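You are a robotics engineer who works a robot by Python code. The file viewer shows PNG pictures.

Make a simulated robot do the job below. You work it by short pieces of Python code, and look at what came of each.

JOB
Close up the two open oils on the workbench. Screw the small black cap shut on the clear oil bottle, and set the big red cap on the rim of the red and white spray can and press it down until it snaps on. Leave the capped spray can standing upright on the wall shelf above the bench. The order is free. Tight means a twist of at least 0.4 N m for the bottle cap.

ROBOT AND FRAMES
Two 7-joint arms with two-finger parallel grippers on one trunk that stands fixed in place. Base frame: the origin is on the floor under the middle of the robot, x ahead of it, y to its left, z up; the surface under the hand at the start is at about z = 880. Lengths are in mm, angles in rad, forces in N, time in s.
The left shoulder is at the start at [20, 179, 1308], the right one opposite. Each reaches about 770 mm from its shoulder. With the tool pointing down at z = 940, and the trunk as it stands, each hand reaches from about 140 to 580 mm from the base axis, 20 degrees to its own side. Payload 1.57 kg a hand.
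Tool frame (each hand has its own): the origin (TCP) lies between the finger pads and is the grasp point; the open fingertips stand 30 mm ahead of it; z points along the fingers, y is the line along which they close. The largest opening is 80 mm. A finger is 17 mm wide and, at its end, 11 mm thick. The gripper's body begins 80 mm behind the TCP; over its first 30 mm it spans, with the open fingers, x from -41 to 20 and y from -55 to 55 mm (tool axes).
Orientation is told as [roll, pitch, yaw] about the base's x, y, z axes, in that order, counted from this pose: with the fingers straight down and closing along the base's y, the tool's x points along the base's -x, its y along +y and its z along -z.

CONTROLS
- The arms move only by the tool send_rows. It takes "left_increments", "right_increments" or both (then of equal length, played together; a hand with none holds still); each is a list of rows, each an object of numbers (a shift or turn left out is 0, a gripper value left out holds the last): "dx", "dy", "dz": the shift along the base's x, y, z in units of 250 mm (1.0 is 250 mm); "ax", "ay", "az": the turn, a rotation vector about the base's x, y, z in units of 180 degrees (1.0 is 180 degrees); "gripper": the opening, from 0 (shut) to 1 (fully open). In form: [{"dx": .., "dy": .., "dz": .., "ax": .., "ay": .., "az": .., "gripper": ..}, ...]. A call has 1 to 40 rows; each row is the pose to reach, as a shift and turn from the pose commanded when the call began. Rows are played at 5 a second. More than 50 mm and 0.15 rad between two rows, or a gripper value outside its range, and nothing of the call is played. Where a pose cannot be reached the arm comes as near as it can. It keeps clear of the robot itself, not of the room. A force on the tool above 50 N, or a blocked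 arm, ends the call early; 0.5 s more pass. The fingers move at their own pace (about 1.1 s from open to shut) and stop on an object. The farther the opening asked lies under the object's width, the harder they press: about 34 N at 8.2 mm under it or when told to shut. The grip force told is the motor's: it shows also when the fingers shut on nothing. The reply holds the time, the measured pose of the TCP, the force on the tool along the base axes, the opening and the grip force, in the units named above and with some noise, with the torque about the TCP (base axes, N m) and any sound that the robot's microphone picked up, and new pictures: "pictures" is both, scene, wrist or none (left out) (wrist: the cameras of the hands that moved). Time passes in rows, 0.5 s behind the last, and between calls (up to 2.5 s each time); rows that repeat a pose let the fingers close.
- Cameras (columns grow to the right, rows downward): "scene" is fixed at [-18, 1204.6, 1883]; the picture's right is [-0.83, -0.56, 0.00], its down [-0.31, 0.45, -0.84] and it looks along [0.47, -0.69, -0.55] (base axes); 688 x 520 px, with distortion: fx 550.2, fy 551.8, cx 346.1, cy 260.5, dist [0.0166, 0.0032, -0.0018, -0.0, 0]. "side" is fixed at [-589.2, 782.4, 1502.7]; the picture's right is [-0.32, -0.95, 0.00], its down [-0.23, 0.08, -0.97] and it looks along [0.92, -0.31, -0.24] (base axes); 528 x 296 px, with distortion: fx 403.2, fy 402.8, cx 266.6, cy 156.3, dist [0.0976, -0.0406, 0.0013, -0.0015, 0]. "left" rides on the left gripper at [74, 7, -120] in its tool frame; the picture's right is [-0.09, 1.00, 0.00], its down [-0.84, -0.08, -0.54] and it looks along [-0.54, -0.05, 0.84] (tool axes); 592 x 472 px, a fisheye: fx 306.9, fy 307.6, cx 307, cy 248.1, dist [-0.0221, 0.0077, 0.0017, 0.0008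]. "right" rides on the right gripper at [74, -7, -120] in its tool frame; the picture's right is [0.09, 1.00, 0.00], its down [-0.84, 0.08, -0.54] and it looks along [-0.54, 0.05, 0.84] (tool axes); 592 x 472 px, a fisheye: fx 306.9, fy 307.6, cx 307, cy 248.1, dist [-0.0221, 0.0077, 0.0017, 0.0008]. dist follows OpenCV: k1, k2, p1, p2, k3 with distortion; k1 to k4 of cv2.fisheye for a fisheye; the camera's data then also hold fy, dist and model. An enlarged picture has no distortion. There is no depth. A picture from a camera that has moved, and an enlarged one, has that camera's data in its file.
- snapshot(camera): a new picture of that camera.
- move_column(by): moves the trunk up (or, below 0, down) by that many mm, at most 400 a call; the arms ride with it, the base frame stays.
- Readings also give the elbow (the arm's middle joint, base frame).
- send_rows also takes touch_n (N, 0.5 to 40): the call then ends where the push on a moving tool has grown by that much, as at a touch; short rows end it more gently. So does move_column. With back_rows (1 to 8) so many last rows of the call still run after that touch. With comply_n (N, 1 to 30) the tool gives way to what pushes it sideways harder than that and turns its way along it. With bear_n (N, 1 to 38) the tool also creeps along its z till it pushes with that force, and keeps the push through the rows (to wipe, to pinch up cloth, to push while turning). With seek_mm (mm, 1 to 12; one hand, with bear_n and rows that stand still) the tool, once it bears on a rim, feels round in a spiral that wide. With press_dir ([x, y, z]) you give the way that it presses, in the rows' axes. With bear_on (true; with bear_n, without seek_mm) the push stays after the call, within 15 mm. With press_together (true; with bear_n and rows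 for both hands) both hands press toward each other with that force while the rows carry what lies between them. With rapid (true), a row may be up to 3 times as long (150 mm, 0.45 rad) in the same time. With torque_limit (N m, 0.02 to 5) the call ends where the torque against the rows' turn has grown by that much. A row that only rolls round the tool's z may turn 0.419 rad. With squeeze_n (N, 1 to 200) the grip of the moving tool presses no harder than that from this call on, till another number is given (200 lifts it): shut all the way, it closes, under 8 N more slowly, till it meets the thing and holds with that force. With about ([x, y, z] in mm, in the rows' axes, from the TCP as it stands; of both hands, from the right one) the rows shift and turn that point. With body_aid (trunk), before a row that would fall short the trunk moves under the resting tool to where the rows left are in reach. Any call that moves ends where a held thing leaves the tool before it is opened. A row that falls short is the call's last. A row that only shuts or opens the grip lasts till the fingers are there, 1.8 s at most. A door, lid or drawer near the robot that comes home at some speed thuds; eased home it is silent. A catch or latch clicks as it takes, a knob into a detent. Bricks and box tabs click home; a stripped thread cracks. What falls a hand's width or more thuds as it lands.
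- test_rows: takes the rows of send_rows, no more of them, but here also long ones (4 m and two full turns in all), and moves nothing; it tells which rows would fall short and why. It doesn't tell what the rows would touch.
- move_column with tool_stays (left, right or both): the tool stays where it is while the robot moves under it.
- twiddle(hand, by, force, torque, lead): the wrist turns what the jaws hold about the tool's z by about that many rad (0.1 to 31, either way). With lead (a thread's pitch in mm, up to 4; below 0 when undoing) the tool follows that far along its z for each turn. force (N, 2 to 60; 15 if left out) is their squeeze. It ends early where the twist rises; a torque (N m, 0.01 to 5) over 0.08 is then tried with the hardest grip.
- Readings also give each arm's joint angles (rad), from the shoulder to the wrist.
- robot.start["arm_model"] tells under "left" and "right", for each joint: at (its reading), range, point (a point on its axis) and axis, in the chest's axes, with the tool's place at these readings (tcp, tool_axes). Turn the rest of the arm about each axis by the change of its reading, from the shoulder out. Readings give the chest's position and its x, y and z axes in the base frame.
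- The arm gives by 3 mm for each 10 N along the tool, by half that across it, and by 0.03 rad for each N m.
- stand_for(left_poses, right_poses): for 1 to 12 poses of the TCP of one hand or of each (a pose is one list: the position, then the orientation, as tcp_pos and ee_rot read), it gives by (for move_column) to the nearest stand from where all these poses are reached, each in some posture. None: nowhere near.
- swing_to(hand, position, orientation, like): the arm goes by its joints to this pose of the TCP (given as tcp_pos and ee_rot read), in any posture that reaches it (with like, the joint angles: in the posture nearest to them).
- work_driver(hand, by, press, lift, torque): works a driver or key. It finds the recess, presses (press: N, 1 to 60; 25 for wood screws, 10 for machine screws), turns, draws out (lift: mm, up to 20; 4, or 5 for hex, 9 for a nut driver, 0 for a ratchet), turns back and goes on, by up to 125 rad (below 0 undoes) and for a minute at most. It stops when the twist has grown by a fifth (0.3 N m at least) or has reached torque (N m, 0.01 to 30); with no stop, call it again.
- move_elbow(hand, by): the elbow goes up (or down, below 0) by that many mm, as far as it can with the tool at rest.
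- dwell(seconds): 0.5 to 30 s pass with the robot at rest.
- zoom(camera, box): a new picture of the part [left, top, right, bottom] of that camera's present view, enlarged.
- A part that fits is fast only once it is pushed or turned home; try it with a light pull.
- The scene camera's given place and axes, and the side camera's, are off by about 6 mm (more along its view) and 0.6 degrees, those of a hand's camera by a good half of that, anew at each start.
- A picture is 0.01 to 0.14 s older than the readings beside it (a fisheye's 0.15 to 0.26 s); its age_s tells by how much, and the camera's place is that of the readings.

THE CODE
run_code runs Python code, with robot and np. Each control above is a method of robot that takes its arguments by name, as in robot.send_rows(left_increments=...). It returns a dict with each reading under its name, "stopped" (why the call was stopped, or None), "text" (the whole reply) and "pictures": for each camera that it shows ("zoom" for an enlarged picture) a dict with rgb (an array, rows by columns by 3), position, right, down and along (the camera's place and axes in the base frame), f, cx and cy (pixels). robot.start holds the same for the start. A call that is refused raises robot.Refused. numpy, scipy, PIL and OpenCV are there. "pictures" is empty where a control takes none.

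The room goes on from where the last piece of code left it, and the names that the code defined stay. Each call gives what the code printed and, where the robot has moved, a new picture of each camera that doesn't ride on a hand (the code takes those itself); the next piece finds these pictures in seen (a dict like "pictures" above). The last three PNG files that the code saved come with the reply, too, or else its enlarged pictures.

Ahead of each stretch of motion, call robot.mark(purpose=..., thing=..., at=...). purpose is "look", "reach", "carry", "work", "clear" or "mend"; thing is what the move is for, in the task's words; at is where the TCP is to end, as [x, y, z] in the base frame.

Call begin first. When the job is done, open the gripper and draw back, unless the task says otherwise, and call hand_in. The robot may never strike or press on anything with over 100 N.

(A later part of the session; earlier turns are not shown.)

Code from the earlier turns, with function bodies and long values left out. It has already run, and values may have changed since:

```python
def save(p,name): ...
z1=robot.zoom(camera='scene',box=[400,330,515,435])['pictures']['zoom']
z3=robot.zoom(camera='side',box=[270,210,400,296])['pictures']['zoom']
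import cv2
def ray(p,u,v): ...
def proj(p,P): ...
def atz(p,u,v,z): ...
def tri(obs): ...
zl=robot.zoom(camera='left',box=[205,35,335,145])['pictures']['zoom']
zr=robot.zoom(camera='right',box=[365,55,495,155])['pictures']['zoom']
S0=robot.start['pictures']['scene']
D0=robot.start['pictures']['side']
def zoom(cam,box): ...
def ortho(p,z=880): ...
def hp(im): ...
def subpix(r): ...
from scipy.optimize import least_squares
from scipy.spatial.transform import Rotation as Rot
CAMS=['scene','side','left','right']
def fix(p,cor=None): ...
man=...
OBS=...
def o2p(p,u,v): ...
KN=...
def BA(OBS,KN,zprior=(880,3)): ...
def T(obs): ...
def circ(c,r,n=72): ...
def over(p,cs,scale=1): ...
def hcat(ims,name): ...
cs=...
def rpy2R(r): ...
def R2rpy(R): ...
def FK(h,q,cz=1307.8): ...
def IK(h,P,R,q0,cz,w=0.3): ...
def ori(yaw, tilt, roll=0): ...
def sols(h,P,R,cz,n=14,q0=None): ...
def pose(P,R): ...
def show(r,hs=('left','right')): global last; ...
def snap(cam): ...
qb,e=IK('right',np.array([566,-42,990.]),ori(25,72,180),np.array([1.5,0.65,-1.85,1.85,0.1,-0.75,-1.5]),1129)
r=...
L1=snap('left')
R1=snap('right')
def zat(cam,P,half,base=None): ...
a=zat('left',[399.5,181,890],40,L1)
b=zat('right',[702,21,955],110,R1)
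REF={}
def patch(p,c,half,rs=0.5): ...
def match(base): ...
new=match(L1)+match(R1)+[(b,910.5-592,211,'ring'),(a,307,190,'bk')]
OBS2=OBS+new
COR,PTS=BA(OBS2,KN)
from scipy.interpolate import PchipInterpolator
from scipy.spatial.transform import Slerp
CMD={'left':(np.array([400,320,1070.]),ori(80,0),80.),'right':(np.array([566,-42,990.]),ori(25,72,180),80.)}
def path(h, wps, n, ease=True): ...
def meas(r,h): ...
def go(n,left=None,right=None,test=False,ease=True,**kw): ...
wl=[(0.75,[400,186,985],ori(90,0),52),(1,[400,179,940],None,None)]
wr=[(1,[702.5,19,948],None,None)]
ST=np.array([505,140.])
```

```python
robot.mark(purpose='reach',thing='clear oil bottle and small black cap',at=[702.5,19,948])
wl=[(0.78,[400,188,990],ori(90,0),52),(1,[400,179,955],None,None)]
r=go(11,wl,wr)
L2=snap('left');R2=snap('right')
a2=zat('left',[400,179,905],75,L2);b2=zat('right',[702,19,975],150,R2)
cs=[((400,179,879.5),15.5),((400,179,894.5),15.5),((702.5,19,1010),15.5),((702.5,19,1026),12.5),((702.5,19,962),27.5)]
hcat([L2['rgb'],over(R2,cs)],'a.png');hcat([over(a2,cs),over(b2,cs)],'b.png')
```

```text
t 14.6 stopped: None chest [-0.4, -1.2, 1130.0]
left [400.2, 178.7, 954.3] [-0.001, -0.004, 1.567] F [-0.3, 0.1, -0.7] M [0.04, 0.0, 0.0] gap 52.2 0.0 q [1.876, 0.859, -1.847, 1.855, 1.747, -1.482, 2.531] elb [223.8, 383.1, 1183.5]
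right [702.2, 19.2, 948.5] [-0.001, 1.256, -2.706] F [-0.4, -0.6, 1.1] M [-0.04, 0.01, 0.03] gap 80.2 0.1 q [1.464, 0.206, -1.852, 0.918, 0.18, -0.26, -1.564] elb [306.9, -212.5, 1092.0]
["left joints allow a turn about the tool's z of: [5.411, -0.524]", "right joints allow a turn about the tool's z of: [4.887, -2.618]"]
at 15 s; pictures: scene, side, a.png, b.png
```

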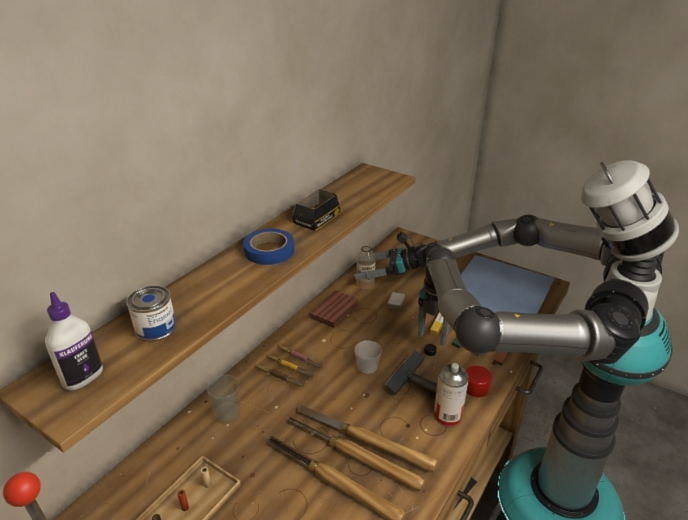

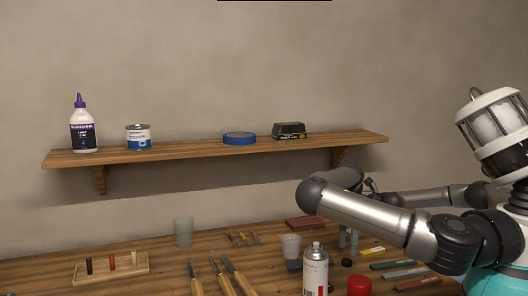

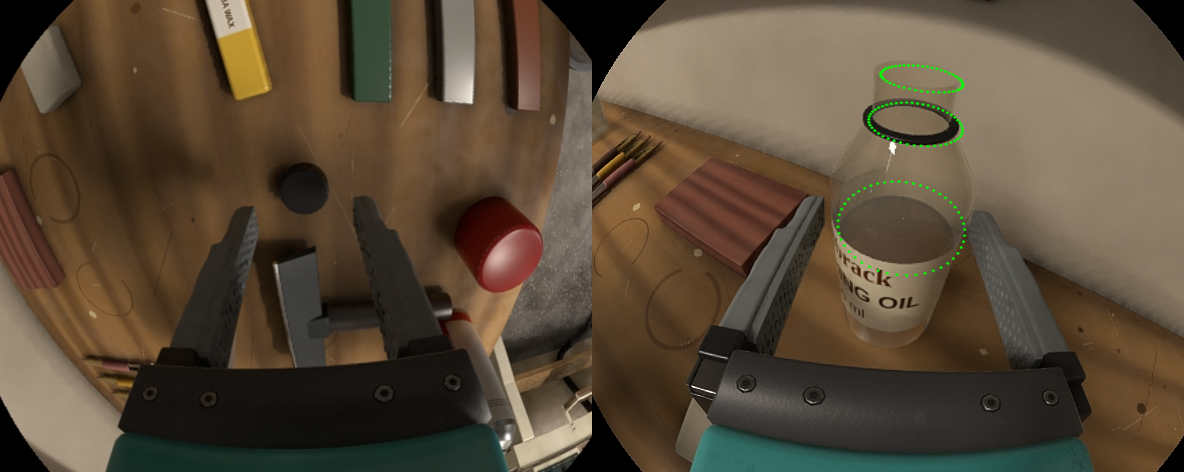

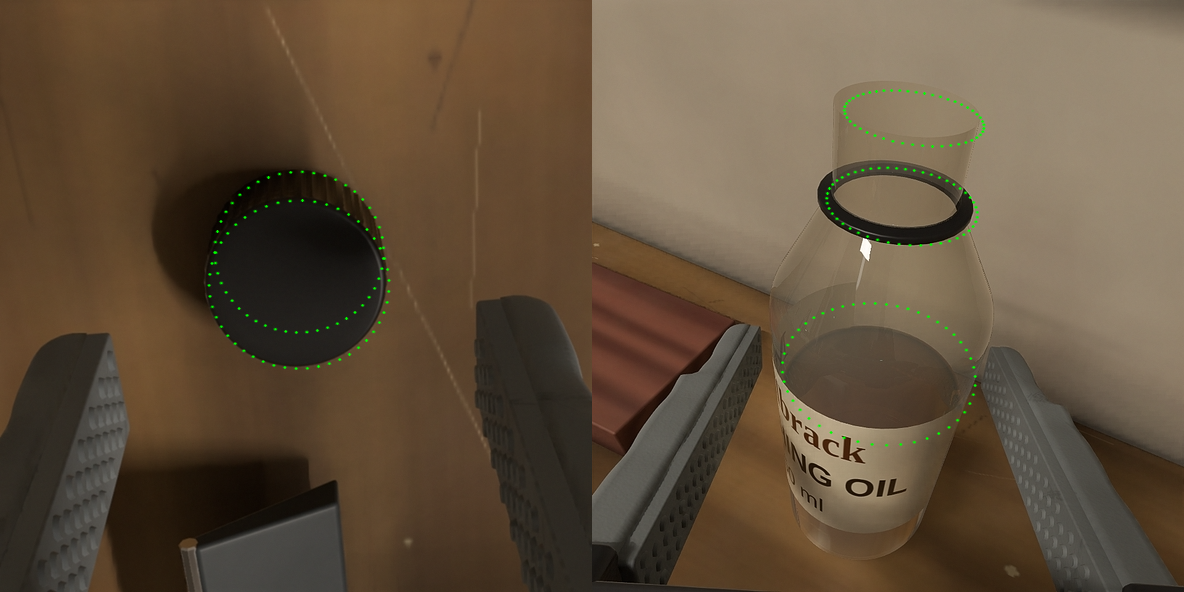

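```python
robot.mark(purpose='reach',thing='small black cap',at=[400.3,179,913])
r=go(11,[(0.45,[400.3,179,913],None,48),(1,None,None,0)],[(0.3,[702.4,19.7,948],None,68),(0.65,None,None,52),(1,None,None,0)],ease=False)
L3=snap('left');R3=snap('right')
a3=zat('left',[400,179,890],55,L3);b3=zat('right',[702,19,1015],70,R3)
hcat([over(a3,cs),over(b3,cs)],'b.png')
c3=zat('scene',[400,179,900],25,S0);d3=zat('side',[400,179,900],18,D0);hcat([c3['rgb'],d3['rgb']],'a.png')
```

```text
t 17.4 stopped: None chest [0.6, 0.8, 1128.1]
left [399.8, 179.7, 913.6] [-0.003, -0.004, 1.567] F [0.7, -0.3, -1.2] M [-0.04, -0.02, 0.01] gap 30.3 33.6 q [1.822, 0.852, -1.915, 1.864, 1.682, -1.384, 2.539] elb [227.9, 381.2, 1167.7]
right [701.8, 19.6, 948.4] [-0.002, 1.258, -2.703] F [-0.8, -0.3, 0.2] M [0.02, -0.02, 0.0] gap 55.0 33.6 q [1.47, 0.208, -1.855, 0.923, 0.185, -0.264, -1.564] elb [305.2, -210.8, 1092.4]
["left joints allow a turn about the tool's z of: [5.411, -0.524]", "right joints allow a turn about the tool's z of: [4.887, -2.618]"]
at 17 s; pictures: scene, side, b.png, a.png
```

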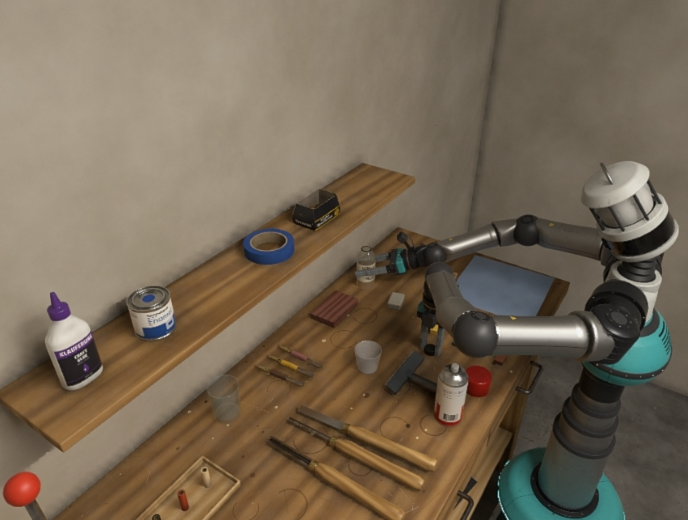

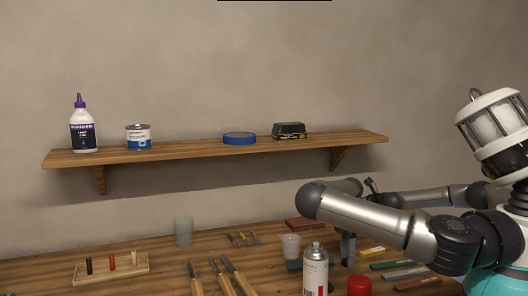

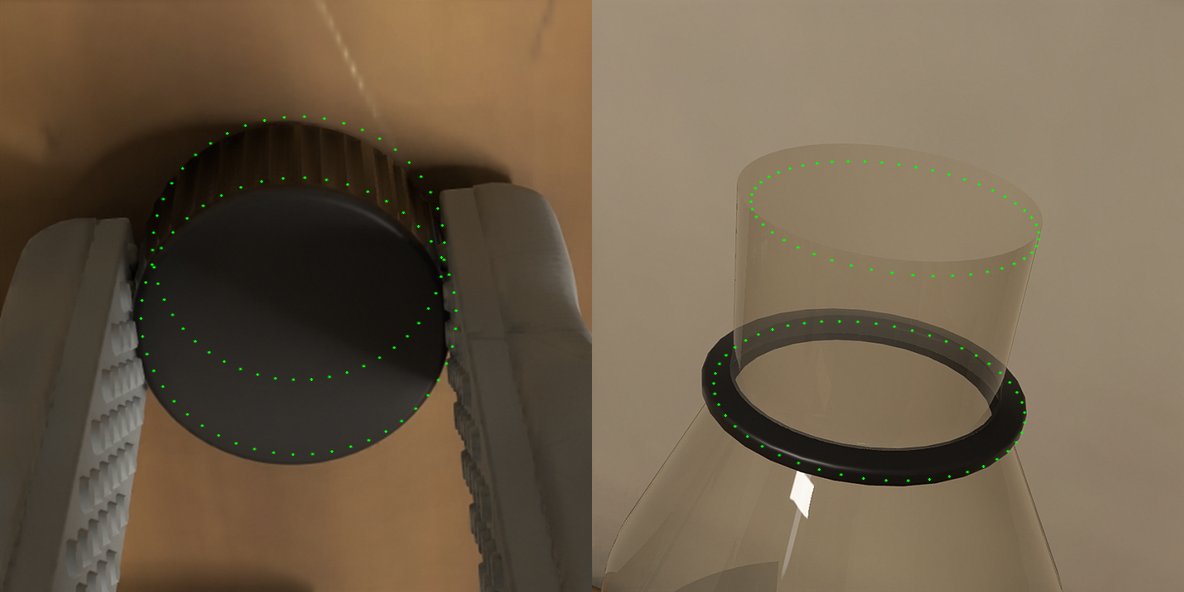

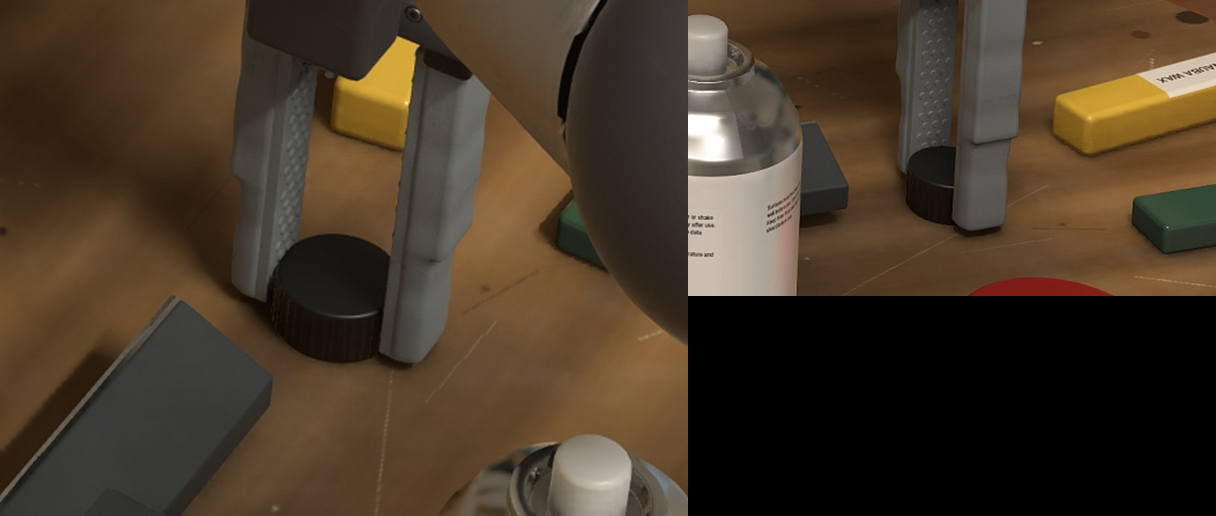

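```python
robot.mark(purpose='carry',thing='clear oil bottle and small black cap',at=[505,140,948])
wl=[(0.35,[402,179,1040],None,None),(0.7,[430,170,1095],None,None),(0.9,[488,146,1092],ori(105,0),None),(1,[505,140,1073],None,None)]
wr=[(0.2,[696,21,980],None,None),(0.8,[512,136,978],ori(45,72,180),None),(1,[505,140,948],None,None)]
go(22,wl,wr,test=True)
r=go(22,wl,wr)
L4=snap('left');R4=snap('right')
a4=zat('left',[505,140,1030],60,L4);b4=zat('right',[505,140,1025],85,R4)
c4=zat('scene',[505,140,1030],18,S0);d4=zat('side',[505,140,1030],14,D0)
hcat([L4['rgb'],R4['rgb']],'c.png');hcat([a4['rgb'],b4['rgb']],'b.png');hcat([c4['rgb'],d4['rgb']],'a.png')
```

```text
every row is in reach
t 22.2 stopped: None chest [0.6, 0.9, 1128.1]
left [504.7, 139.6, 1073.4] [-0.006, -0.005, 1.83] F [0.8, 0.6, 0.7] M [0.0, 0.03, 0.02] gap 30.3 33.8 q [1.99, 0.426, -1.789, 1.079, 1.918, -1.717, 2.464] elb [275.4, 272.5, 1235.7]
right [505.0, 138.9, 948.7] [-0.007, 1.255, -2.361] F [0.1, -0.9, -1.0] M [0.0, 0.01, 0.01] gap 55.0 33.5 q [1.464, 0.347, -1.833, 1.742, 0.003, -0.616, -1.534] elb [301.5, -251.2, 1091.9]
["left joints allow a turn about the tool's z of: [5.411, -0.524]", "right joints allow a turn about the tool's z of: [3.665, -2.618]"]
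at 22 s; pictures: scene, side, c.png, b.png, a.png
```

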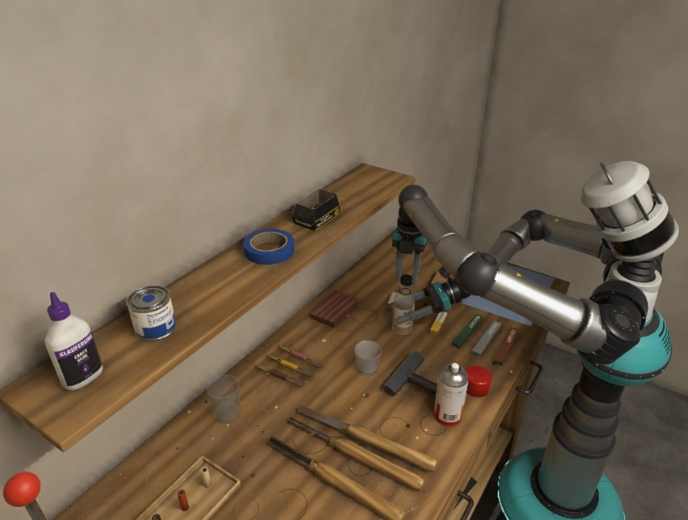

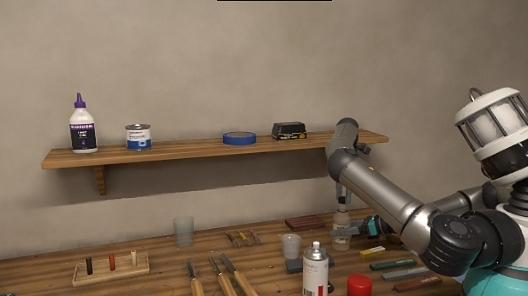

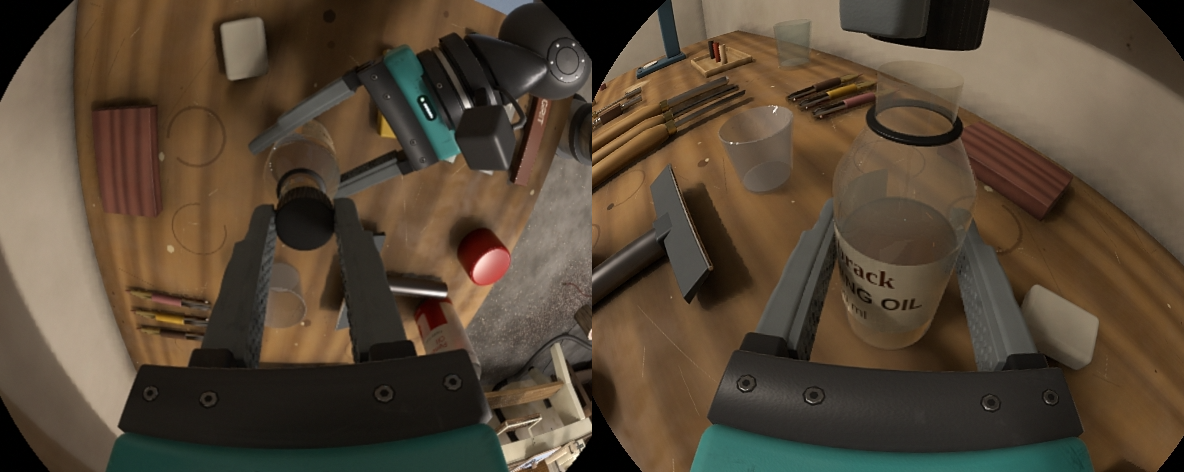

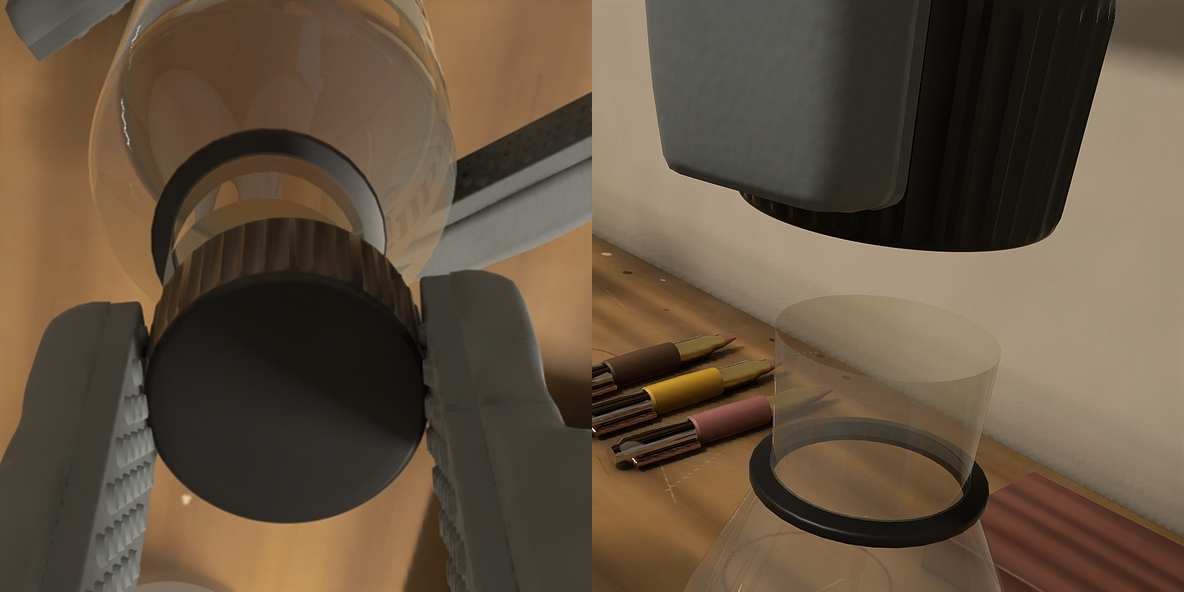

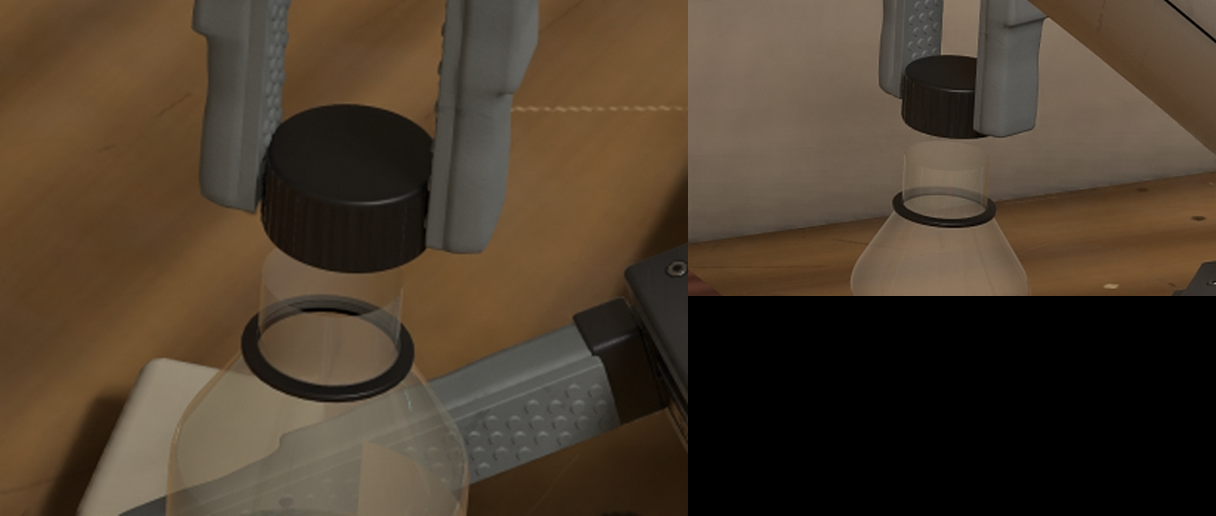

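```python
def fitc(obs,x0,r=None):
    rs=[ray(fix(p),u,v) for p,pts in obs for u,v in pts]
    def f(x):
        C=circ(x[:3],r or x[3],720);out=[]
        for o,d in rs:
            dist=np.linalg.norm(np.cross(C-o,d),axis=1).min()
            q=o+d*(x[2]-o[2])/d[2]
            out.append(dist*np.sign(np.hypot(*(q[:2]-x[:2]))-(r or x[3])))
        return np.array(out)
    s=least_squares(f,x0,diff_step=None,x_scale=1,jac=lambda x:np.stack([(f(x+0.2*e)-f(x-0.2*e))/0.4 for e in np.eye(len(x))],1))
    return s.x.round(1),s.fun.round(1)
print('ring',T([(c4,327.5,348.5),(d4,256,207),(b4,277,480),(a4,268,245)]))
print('ring',fitc([(c4,[(241,343),(414,354)]),(d4,[(204,204),(308,210)]),(b4,[(157,472),(397,493)]),(a4,[(272,128),(151,240),(386,235)])],[505,140,1011,16.]))
print('neck',fitc([(b4,[(184,326),(409,351),(280,294),(310,382)]),(a4,[(275,198)]),(c4,[(262,274),(404,284)]),(d4,[(216,151),(299,156)])],[505,140,1027,13.]))
print('captop',T([(c4,351,154),(d4,264,70),(a4,286.5,393)]))
print('captop',fitc([(c4,[(266,150),(352,104),(350,205)]),(d4,[(215,68),(262,55),(264,86)]),(a4,[(147,395),(426,392),(286,272),(290,523)])],[505,140,1054,15.5]))
print('capbot',fitc([(c4,[(262,220),(350,272),(400,263),(285,255)]),(d4,[(214,120),(264,138)]),(a4,[(286,217),(200,250),(370,240)]),(b4,[(148,197),(360,251),(465,230),(250,241)])],[505,140,1039,15.5]))
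for p,uv1,uv2 in ((c4,(327.5,348.5),(351,154)),(a4,(268,245),(286.5,393))): print(atz(fix(p),*uv1,1010.5),atz(fix(p),*uv2,1054.5))
```

```text
ring (array([ 507.2,  140.1, 1009.5]), [0.9, 0.7, 0.4, 1.8])
ring (array([ 507.3,  140. , 1010.8,   16.1]), array([-0.9,  0.8, -0.1,  0.6,  0.7, -0.1, -0.5,  1.1, -1.6]))
neck (array([ 506.5,  140. , 1027. ,   12.9]), array([-0.1,  0.5,  0.1,  0.2, -0.4, -0. ,  0.4, -0.1, -0.4]))
captop (array([ 505.6,  139.4, 1054.3]), [0.9, 0.6, 0.5])
captop (array([ 505.4,  140.1, 1054.8,   15.2]), array([-0.7,  0.1,  0.8, -0.4, -0.3, -0.5,  0.5, -0.4,  0.2,  0.5]))
capbot (array([ 504.9,  139.7, 1039. ,   15.5]), array([-0.4, -0. ,  0. ,  0.1, -0.1,  0.3, -0.5,  0.1, -0.7,  0.4, -0. ,
        1.1,  0.2]))
[ 505.859  140.759 1010.5  ] [ 504.555  139.795 1054.5  ]
[ 508.607  140.946 1010.5  ] [ 506.089  139.069 1054.5  ]
at 22 s; pictures: none, as the robot has not moved
```

```python
robot.mark(purpose='carry',thing='small black cap',at=[506.7,140.7,1050])
r=go(10,[(0.3,[506.7,140.7,1064],None,None),(1,[506.7,140.7,1046],None,None)],ease=False,touch_n=4)
def views(P=[506.7,140.5,1022]):
    global a5,b5,c5,d5
    a5=zat('left',P,60);b5=zat('right',P,85);c5=zat('scene',P,18,S0);d5=zat('side',P,14,D0)
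    hcat([a5['rgb'],b5['rgb']],'b.png');hcat([c5['rgb'],d5['rgb']],'a.png')
views()
```

```text
t 24.7 stopped: stopped in row 10 (left hand): the force on the tool changed by as much as was asked; the commanded pose now lies on the row's line, as far along as the tool got chest [0.7, 0.8, 1128.1]
left [505.3, 140.5, 1051.8] [-0.002, -0.006, 1.828] F [0.7, -0.9, 1.1] M [-0.02, 0.08, 0.03] gap 30.3 34.1 q [1.951, 0.442, -1.791, 1.11, 1.897, -1.681, 2.477] elb [279.2, 278.3, 1223.6]
right [505.0, 138.8, 948.5] [0.001, 1.256, -2.356] F [0.5, -0.2, -1.7] M [-0.02, -0.08, -0.02] gap 55.0 33.1 q [1.464, 0.347, -1.833, 1.742, 0.002, -0.616, -1.536] elb [301.5, -251.2, 1091.9]
["left joints allow a turn about the tool's z of: [5.411, -0.524]", "stopped in row 10 (left hand): the force on the tool changed by as much as was asked; the commanded pose now lies on the row's line, as far along as the tool got"]
at 25 s; pictures: scene, side, b.png, a.png
```

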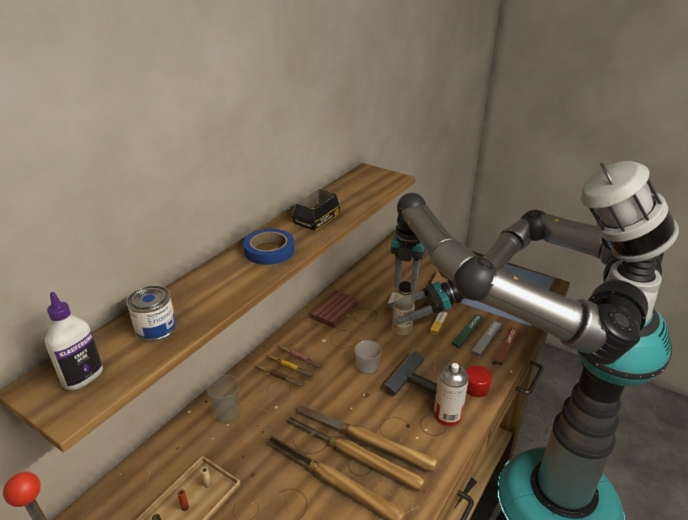

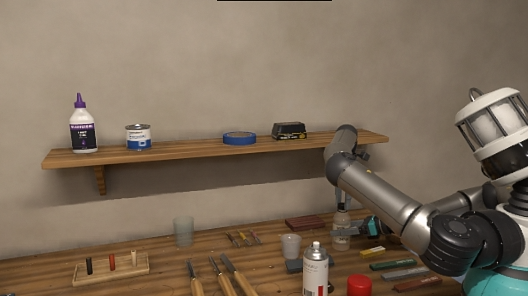

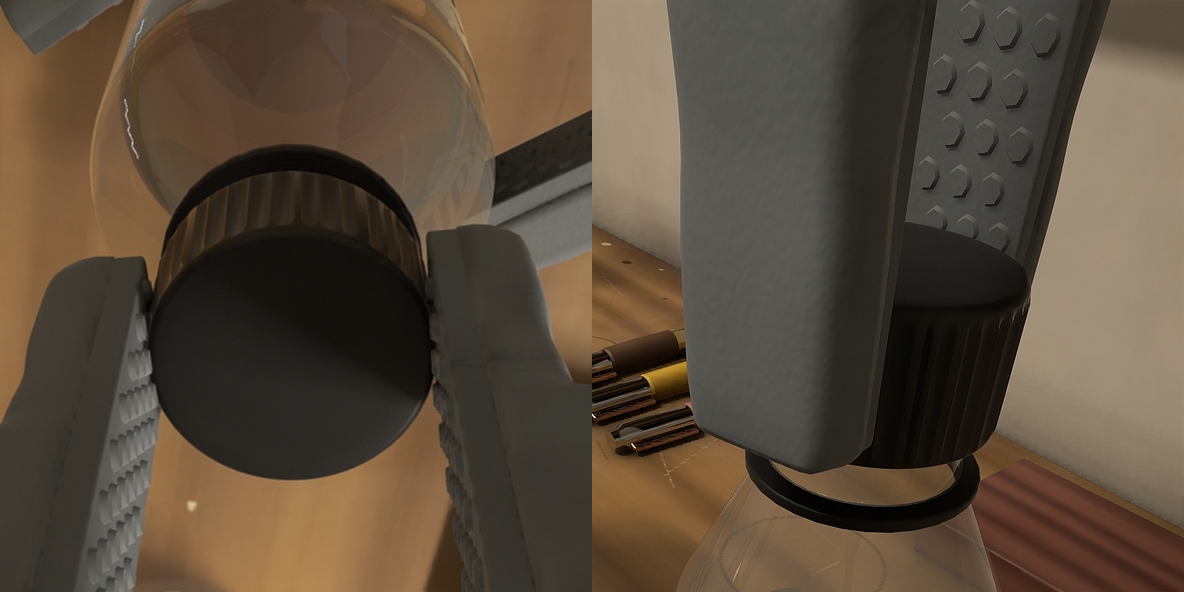

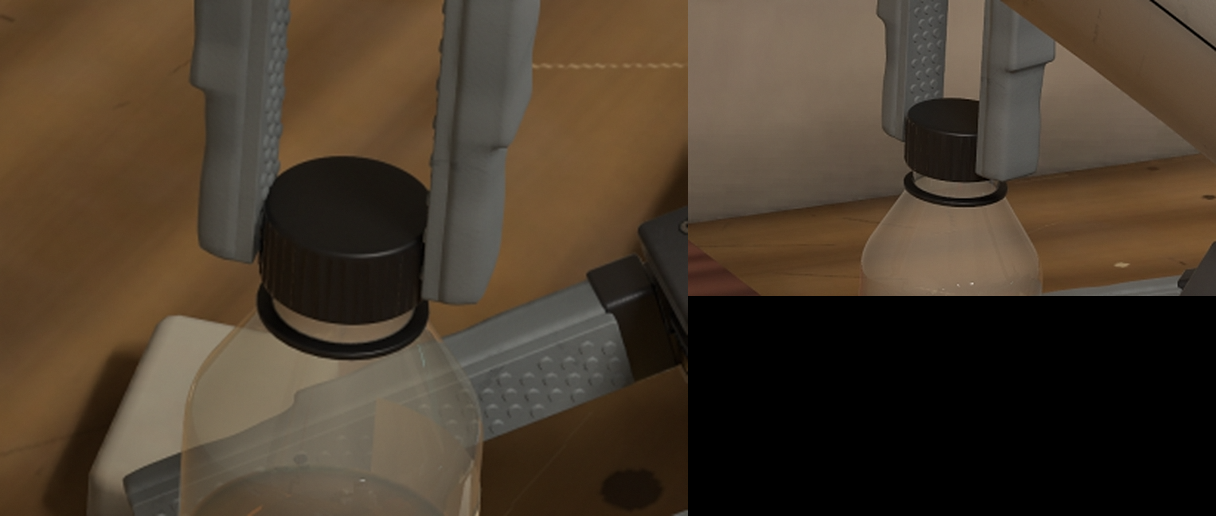

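```python
pr,Rr=meas(last,'right');camR=pr+Rr@[74,-7,-120];print(camR)
e1=zat('scene',camR+[0,0,5],18,S0);e2=zat('left',camR+[0,0,5],60)
e3=zoom('scene',[350,150,430,210]);e4=zoom('side',[350,120,400,148])
def dots(p,Ps,im=None):
    im=p['rgb'].copy() if im is None else im
    for u,v in proj(fix(p),Ps): cv2.circle(im,(int(round(u)),int(round(v))),2,(0,255,0),-1)
    return im
ax=np.array([[0.09,1,0],[-0.84,0.08,-0.54],[-0.54,0.05,0.84]])
box=np.array([[74,-7,-120]+np.array([i*15,j*15,k])@ax for i in(-1,1) for j in(-1,1) for k in(0,-28)])
hcat([dots(e1,pr+box@Rr.T),dots(e2,pr+box@Rr.T)],'a.png');print(box.round(),np.hypot(box[:,0],box[:,1]).round())
sh=[[x,y,z] for x,z in((612,1220),(612,1198)) for y in np.arange(-97,200,10)]
hcat([dots(e3,sh),dots(e4,sh)],'b.png')
```

```text
[ 435.5     79.344 1056.016]
[[  85.  -23. -112.]
 [ 100.  -25. -135.]
 [  60.  -21. -128.]
 [  75.  -22. -152.]
 [  88.    7. -112.]
 [ 103.    5. -135.]
 [  63.    9. -128.]
 [  78.    8. -152.]] [ 88. 103.  64.  78.  88. 103.  63.  78.]
at 25 s; pictures: a.png, b.png
```

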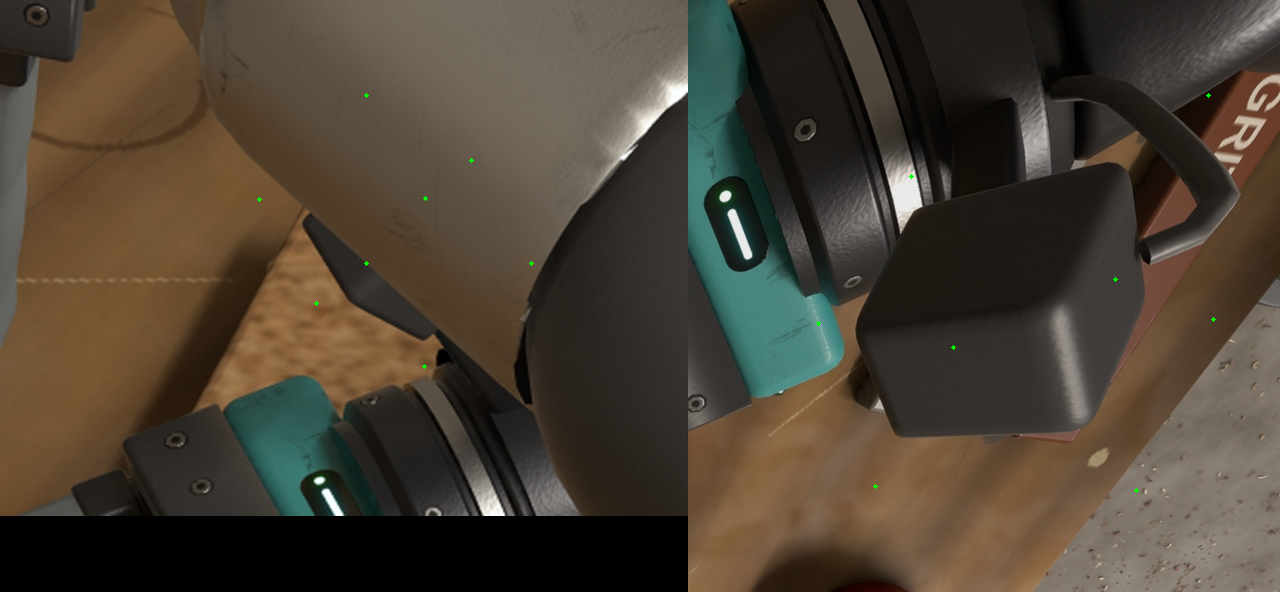

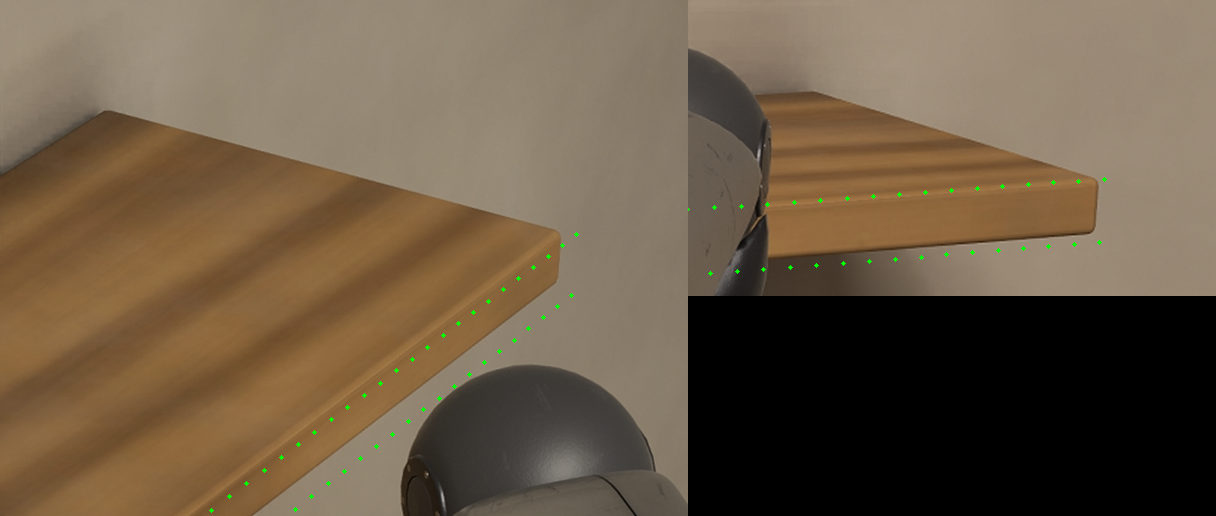

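```python
robot.mark(purpose='work',thing='small black cap',at=[506,140.6,1048])
steps=[0.1,0.18]+[0.26]*11+[0.22,0.18,0.16]+[0.135]*11
ang=np.cumsum(steps);print(ang[-1],len(ang))
rows=[dict(az=float(-a/np.pi)) for a in ang]
print(robot.test_rows(left_increments=rows)['text'])
r=robot.send_rows(left_increments=rows,bear_n=5,torque_limit=0.25);show(r)
views()
```

```text
5.184999999999998 27
every row is in reach
t 29.7 stopped: stopped in row 23 (left hand): the torque grew by the amount asked; the commanded pose is now the measured one chest [0.7, 0.8, 1128.1]
left [505.2, 141.3, 1049.6] [0.003, -0.003, -2.586] F [-0.5, 1.5, 1.1] M [0.03, 0.05, -0.37] gap 30.3 33.1 q [1.744, 0.452, -1.393, 1.114, 1.606, -1.866, -1.906] elb [291.0, 280.4, 1183.8]
right [504.8, 138.7, 948.5] [-0.003, 1.257, -2.358] F [0.1, -1.1, -2.5] M [0.04, 0.0, 0.35] gap 55.0 33.4 q [1.463, 0.347, -1.833, 1.744, 0.0, -0.613, -1.536] elb [301.5, -254.8, 1090.7]
["left joints allow a turn about the tool's z of: [1.047, -4.887]", 'stopped in row 23 (left hand): the torque grew by the amount asked; the commanded pose is now the measured one']
at 30 s; pictures: scene, side, b.png, a.png
```

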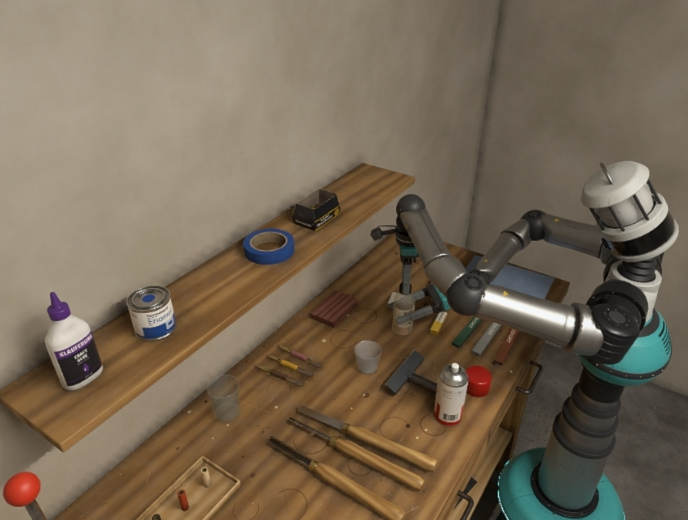

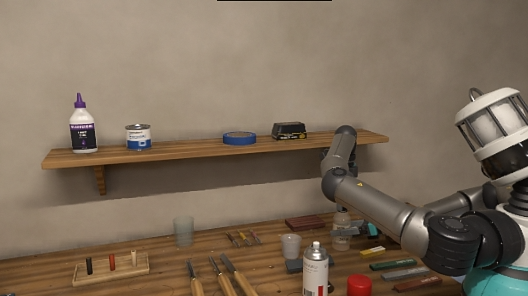

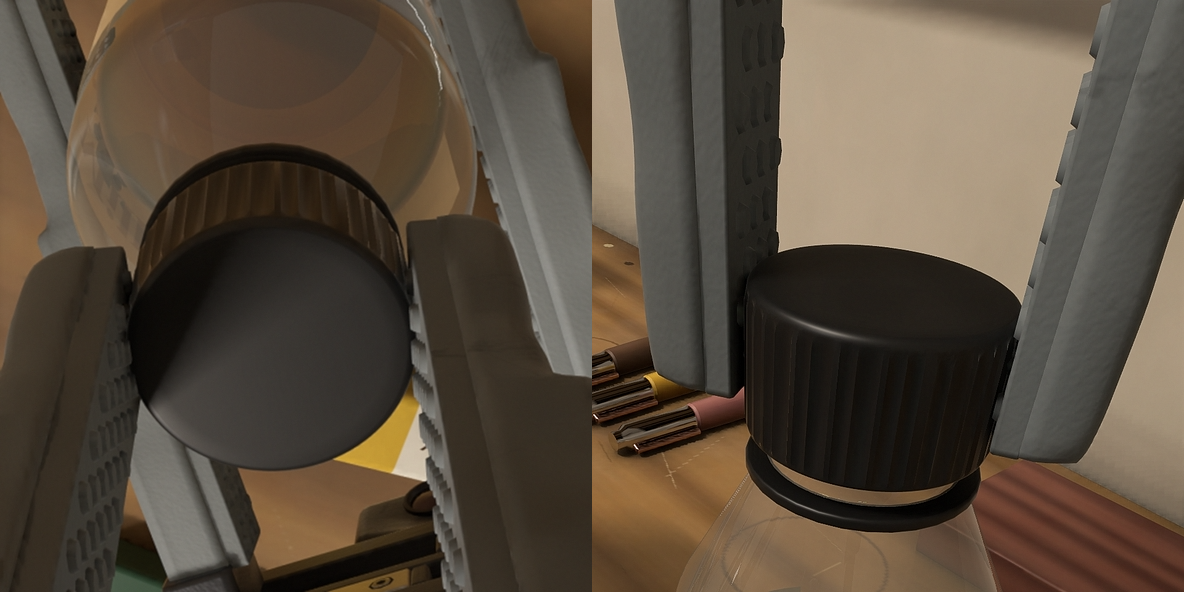

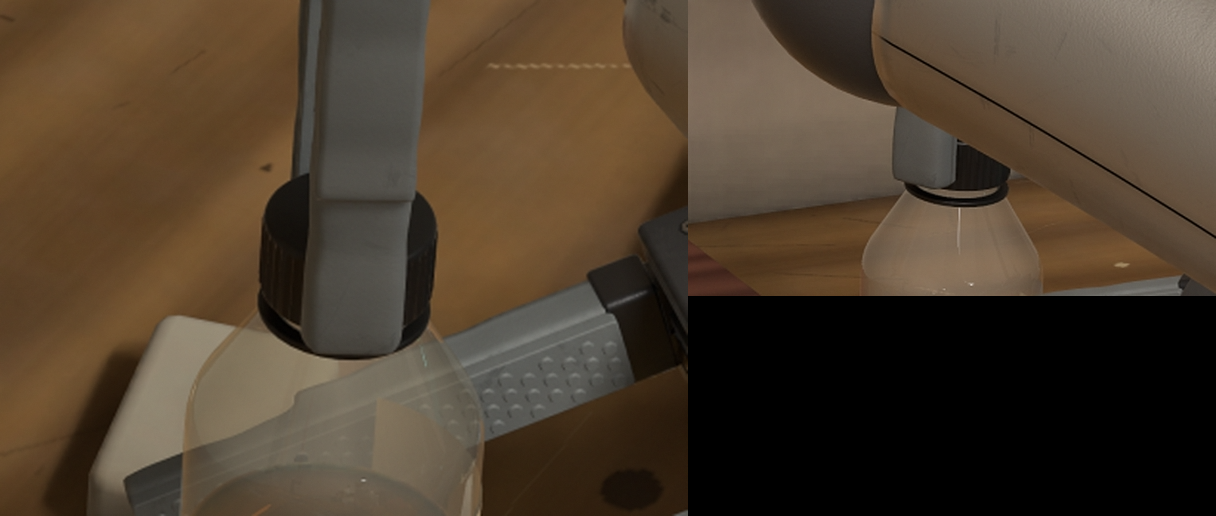

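```python
rows=[dict(az=float(-a/np.pi)) for a in np.arange(1,21)*0.016]
r=robot.send_rows(left_increments=rows,torque_limit=0.95);show(r)
views()
```

```text
t 34.8 stopped: None chest [0.6, 0.8, 1128.1]
left [505.7, 141.2, 1049.4] [0.003, 0.0, -2.896] F [0.4, 0.5, -0.2] M [0.05, -0.02, 0.74] gap 30.4 34.0 q [1.735, 0.449, -1.377, 1.112, 1.59, -1.873, -2.215] elb [290.7, 281.3, 1179.5]
right [505.1, 138.7, 948.5] [-0.001, 1.256, -2.389] F [-1.9, -0.8, -0.1] M [0.01, -0.03, -0.73] gap 55.0 33.4 q [1.459, 0.335, -1.831, 1.751, 0.007, -0.667, -1.531] elb [300.5, -249.7, 1091.3]
["left joints allow a turn about the tool's z of: [0.698, -5.236]"]
at 35 s; pictures: scene, side, b.png, a.png
```

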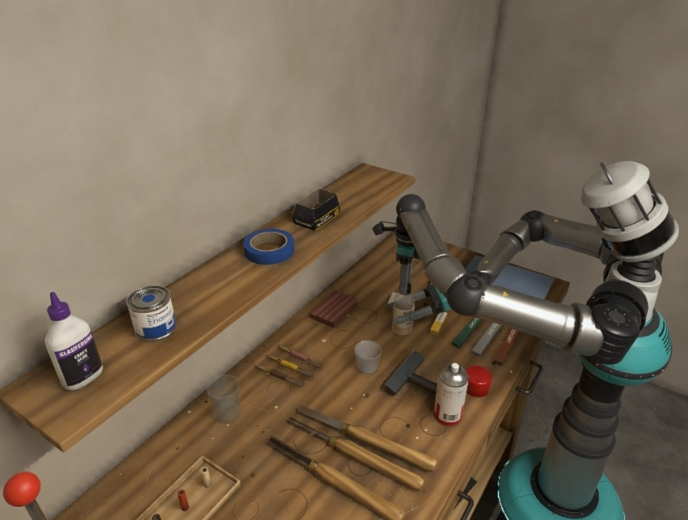

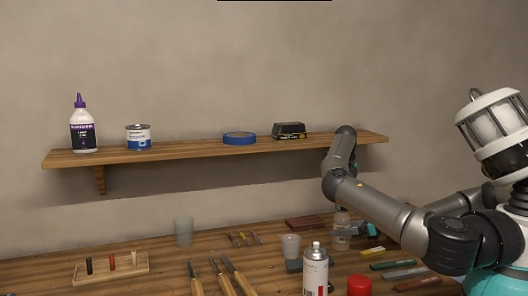

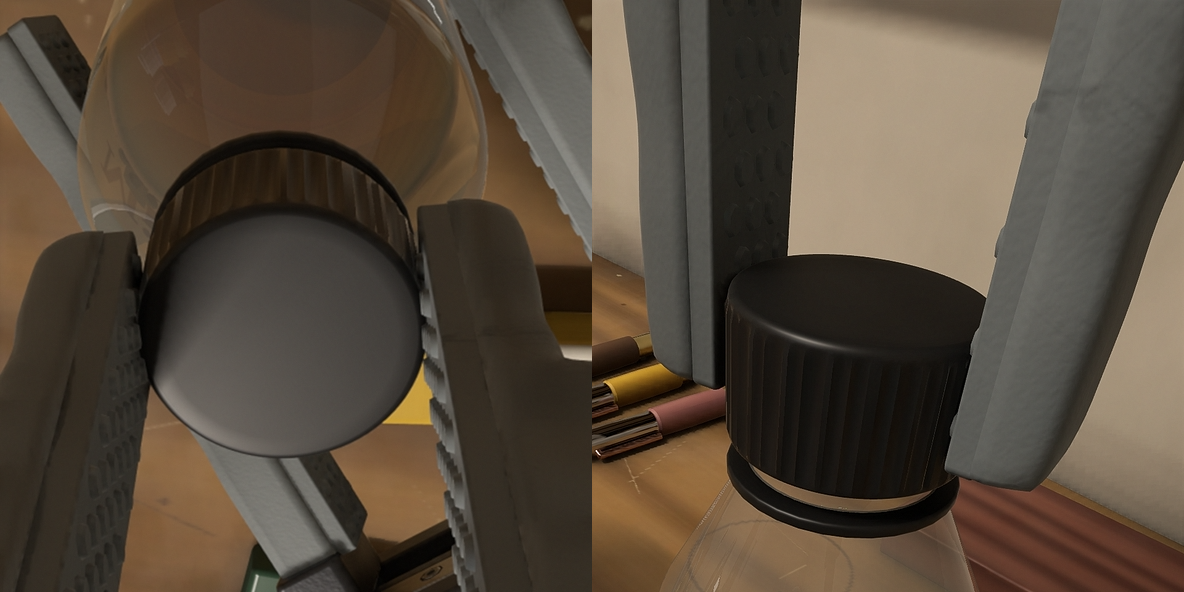

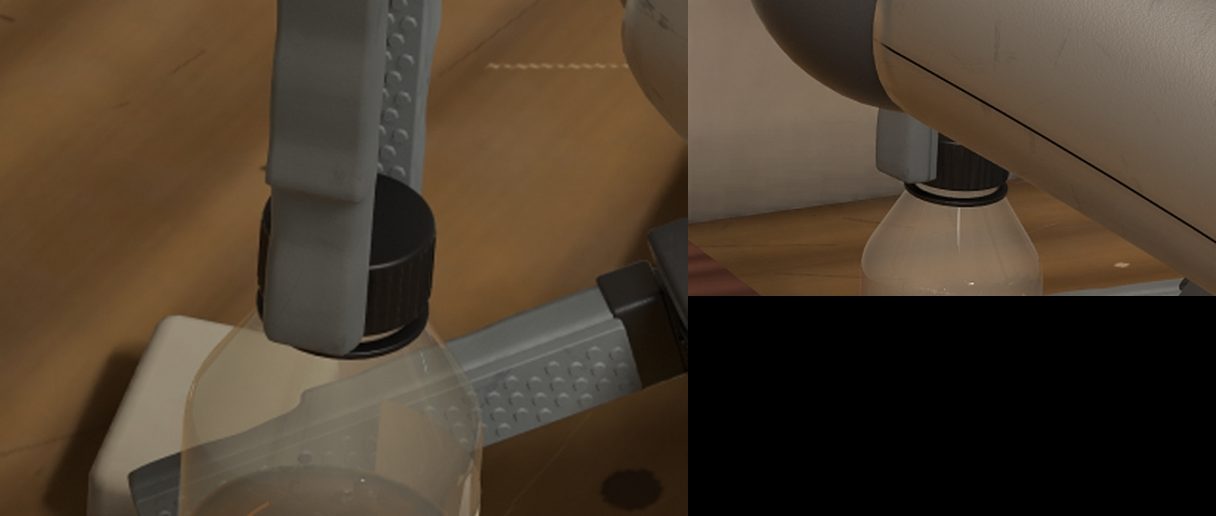

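```python
pl,Rl=meas(last,'left')
CMD['left']=(np.array([505.4,141.2,1049.5]),ori(np.degrees(-2.586-0.32),0),30.)
print('redcap top',T([(z1,448,219),(z3,347,240),(zl,161,198),(zr,189,263)]))
RC=np.array([249,229.7]);CAN=np.array([269.5,349.2])
wl=[(0.07,None,None,46),(0.2,[495,141,1082],None,62),(0.36,[435,185,1100],ori(-150,0),80),(0.8,[262,229,1025],ori(-100,0),None),(1,[*RC,975],None,None)]
wr=[(0.26,None,None,None),(0.42,[520,133,980],None,None),(0.84,[696,22,978],ori(25,72,180),None),(1,[702.4,19.7,948],None,None)]
go(28,wl,wr,test=True)
go(28,[(t*0.9,*w) for t,*w in wl]+[(1,[*RC,918],None,None)],wr,test=True)
for cz in (1200,1230,1260):
    print(cz)
    q=np.array([1.46,0.33,-1.83,1.75,0,-0.66,-1.53])
    for P,R in (([330,180,990],ori(70,72,180)),([255,270,955],ori(82,72,180)),([*CAN,945],ori(82,72,180)),([400,250,1200],ori(60,72,180)),([540,130,1330],ori(40,72,180)),([685,70,1290],ori(25,72,180))):
        q,e=IK('right',np.array(P,float),R,q,cz);print('  R',P,q.round(2),round(e,1),FK('right',q,cz)[2][[3,5]].round().tolist())
    q=np.array([1.7,1.36,-1.8,2.4,1.5,-1.49,-0.5])
    for P in ([*RC,1020],[*CAN,1092],[*CAN,1035]):
        q,e=IK('left',np.array(P,float),ori(-100,0),q,cz);print('  L',P,q.round(2),round(e,1),FK('left',q,cz)[2][3].round().tolist())
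```

```text
redcap top (array([249.2, 229.2, 923.1]), [0.3, 1.0, 0.3, 1.0])
every row is in reach
every row is in reach
1200
  R [330, 180, 990] [ 1.36  0.39 -1.9   2.09 -0.19 -0.55 -1.61] 0.0 [[291.0, -265.0, 1131.0], [262.0, -8.0, 1055.0]]
  R [255, 270, 955] [ 1.25  0.09 -1.94  1.9  -0.24 -0.48 -1.64] 0.0 [[294.0, -178.0, 1097.0], [227.0, 72.0, 1020.0]]
  R [np.float64(269.5), np.float64(349.2), 945] [ 1.21 -0.17 -1.92  1.54 -0.19 -0.38 -1.62] 0.0 [[281.0, -103.0, 1092.0], [242.0, 151.0, 1010.0]]
  R [400, 250, 1200] [ 1.9   0.14 -1.67  1.84  0.66 -0.62 -1.79] 0.0 [[298.0, -192.0, 1292.0], [300.0, 77.0, 1265.0]]
  R [540, 130, 1330] [ 2.06  0.29 -1.57  1.47  1.21 -0.72 -2.29] 0.0 [[274.0, -236.0, 1334.0], [387.0, 2.0, 1395.0]]
  R [685, 70, 1290] [ 1.9   0.09 -1.61  0.84  1.25 -0.62 -2.55] 0.0 [[297.0, -177.0, 1293.0], [504.0, -14.0, 1355.0]]
  L [np.float64(249.0), np.float64(229.7), 1020] [ 1.82  1.36 -1.7   2.48  1.69 -1.6  -0.63] 0.0 [106.0, 458.0, 1218.0]
  L [np.float64(269.5), np.float64(349.2), 1092] [ 1.95  1.57 -1.56  2.14  1.79 -1.9  -1.14] 0.0 [46.0, 470.0, 1211.0]
  L [np.float64(269.5), np.float64(349.2), 1035] [ 1.86  1.62 -1.67  2.2   1.67 -1.73 -1.16] 0.0 [33.0, 471.0, 1201.0]
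1230
  R [330, 180, 990] [ 1.26  0.39 -1.9   2.03 -0.28 -0.51 -1.61] 0.0 [[283.0, -265.0, 1135.0], [262.0, -8.0, 1055.0]]
  R [255, 270, 955] [ 1.15  0.09 -1.94  1.83 -0.33 -0.44 -1.64] 0.0 [[283.0, -179.0, 1101.0], [227.0, 72.0, 1020.0]]
  R [np.float64(269.5), np.float64(349.2), 945] [ 1.11 -0.17 -1.92  1.46 -0.29 -0.33 -1.62] 0.0 [[269.0, -103.0, 1096.0], [242.0, 151.0, 1010.0]]
  R [400, 250, 1200] [ 1.8   0.14 -1.68  1.86  0.55 -0.65 -1.77] 0.0 [[305.0, -192.0, 1295.0], [300.0, 77.0, 1265.0]]
  R [540, 130, 1330] [ 2.02  0.31 -1.6   1.54  1.1  -0.69 -2.19] 0.0 [[278.0, -242.0, 1353.0], [387.0, 2.0, 1395.0]]
  R [685, 70, 1290] [ 1.87  0.12 -1.66  0.93  1.15 -0.58 -2.42] 0.0 [[301.0, -187.0, 1312.0], [504.0, -14.0, 1355.0]]
  L [np.float64(249.0), np.float64(229.7), 1020] [ 1.75  1.37 -1.76  2.49  1.58 -1.53 -0.63] 0.0 [106.0, 459.0, 1240.0]
  L [np.float64(269.5), np.float64(349.2), 1092] [ 1.89  1.6  -1.61  2.18  1.73 -1.81 -1.15] 0.0 [38.0, 471.0, 1235.0]
  L [np.float64(269.5), np.float64(349.2), 1035] [ 1.79  1.64 -1.72  2.21  1.6  -1.63 -1.17] 0.0 [29.0, 472.0, 1228.0]
1260
  R [330, 180, 990] [ 1.16  0.39 -1.89  1.96 -0.38 -0.47 -1.61] 0.0 [[273.0, -264.0, 1139.0], [262.0, -8.0, 1055.0]]
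  R [255, 270, 955] [ 1.05  0.09 -1.93  1.74 -0.42 -0.38 -1.64] 0.0 [[269.0, -180.0, 1106.0], [227.0, 72.0, 1020.0]]
  R [np.float64(269.5), np.float64(349.2), 945] [ 1.   -0.17 -1.9   1.37 -0.4  -0.27 -1.61] 0.0 [[253.0, -103.0, 1101.0], [242.0, 151.0, 1010.0]]
  R [400, 250, 1200] [ 1.69  0.14 -1.67  1.86  0.45 -0.68 -1.79] 0.0 [[311.0, -192.0, 1292.0], [300.0, 77.0, 1265.0]]
  R [540, 130, 1330] [ 1.95  0.33 -1.61  1.6   0.98 -0.69 -2.11] 0.0 [[285.0, -247.0, 1365.0], [387.0, 2.0, 1395.0]]
  R [685, 70, 1290] [ 1.82  0.15 -1.68  0.99  1.03 -0.55 -2.31] 0.0 [[304.0, -194.0, 1328.0], [504.0, -14.0, 1355.0]]
  L [np.float64(249.0), np.float64(229.7), 1020] [ 1.68  1.36 -1.82  2.48  1.47 -1.46 -0.62] 0.0 [108.0, 458.0, 1262.0]
  L [np.float64(269.5), np.float64(349.2), 1092] [ 1.83  1.63 -1.66  2.2   1.66 -1.72 -1.16] 0.0 [32.0, 472.0, 1261.0]
  L [np.float64(269.5), np.float64(349.2), 1035] [ 1.72  1.64 -1.77  2.21  1.53 -1.54 -1.17] 0.0 [29.0, 472.0, 1256.0]
at 35 s; pictures: scene, side
```

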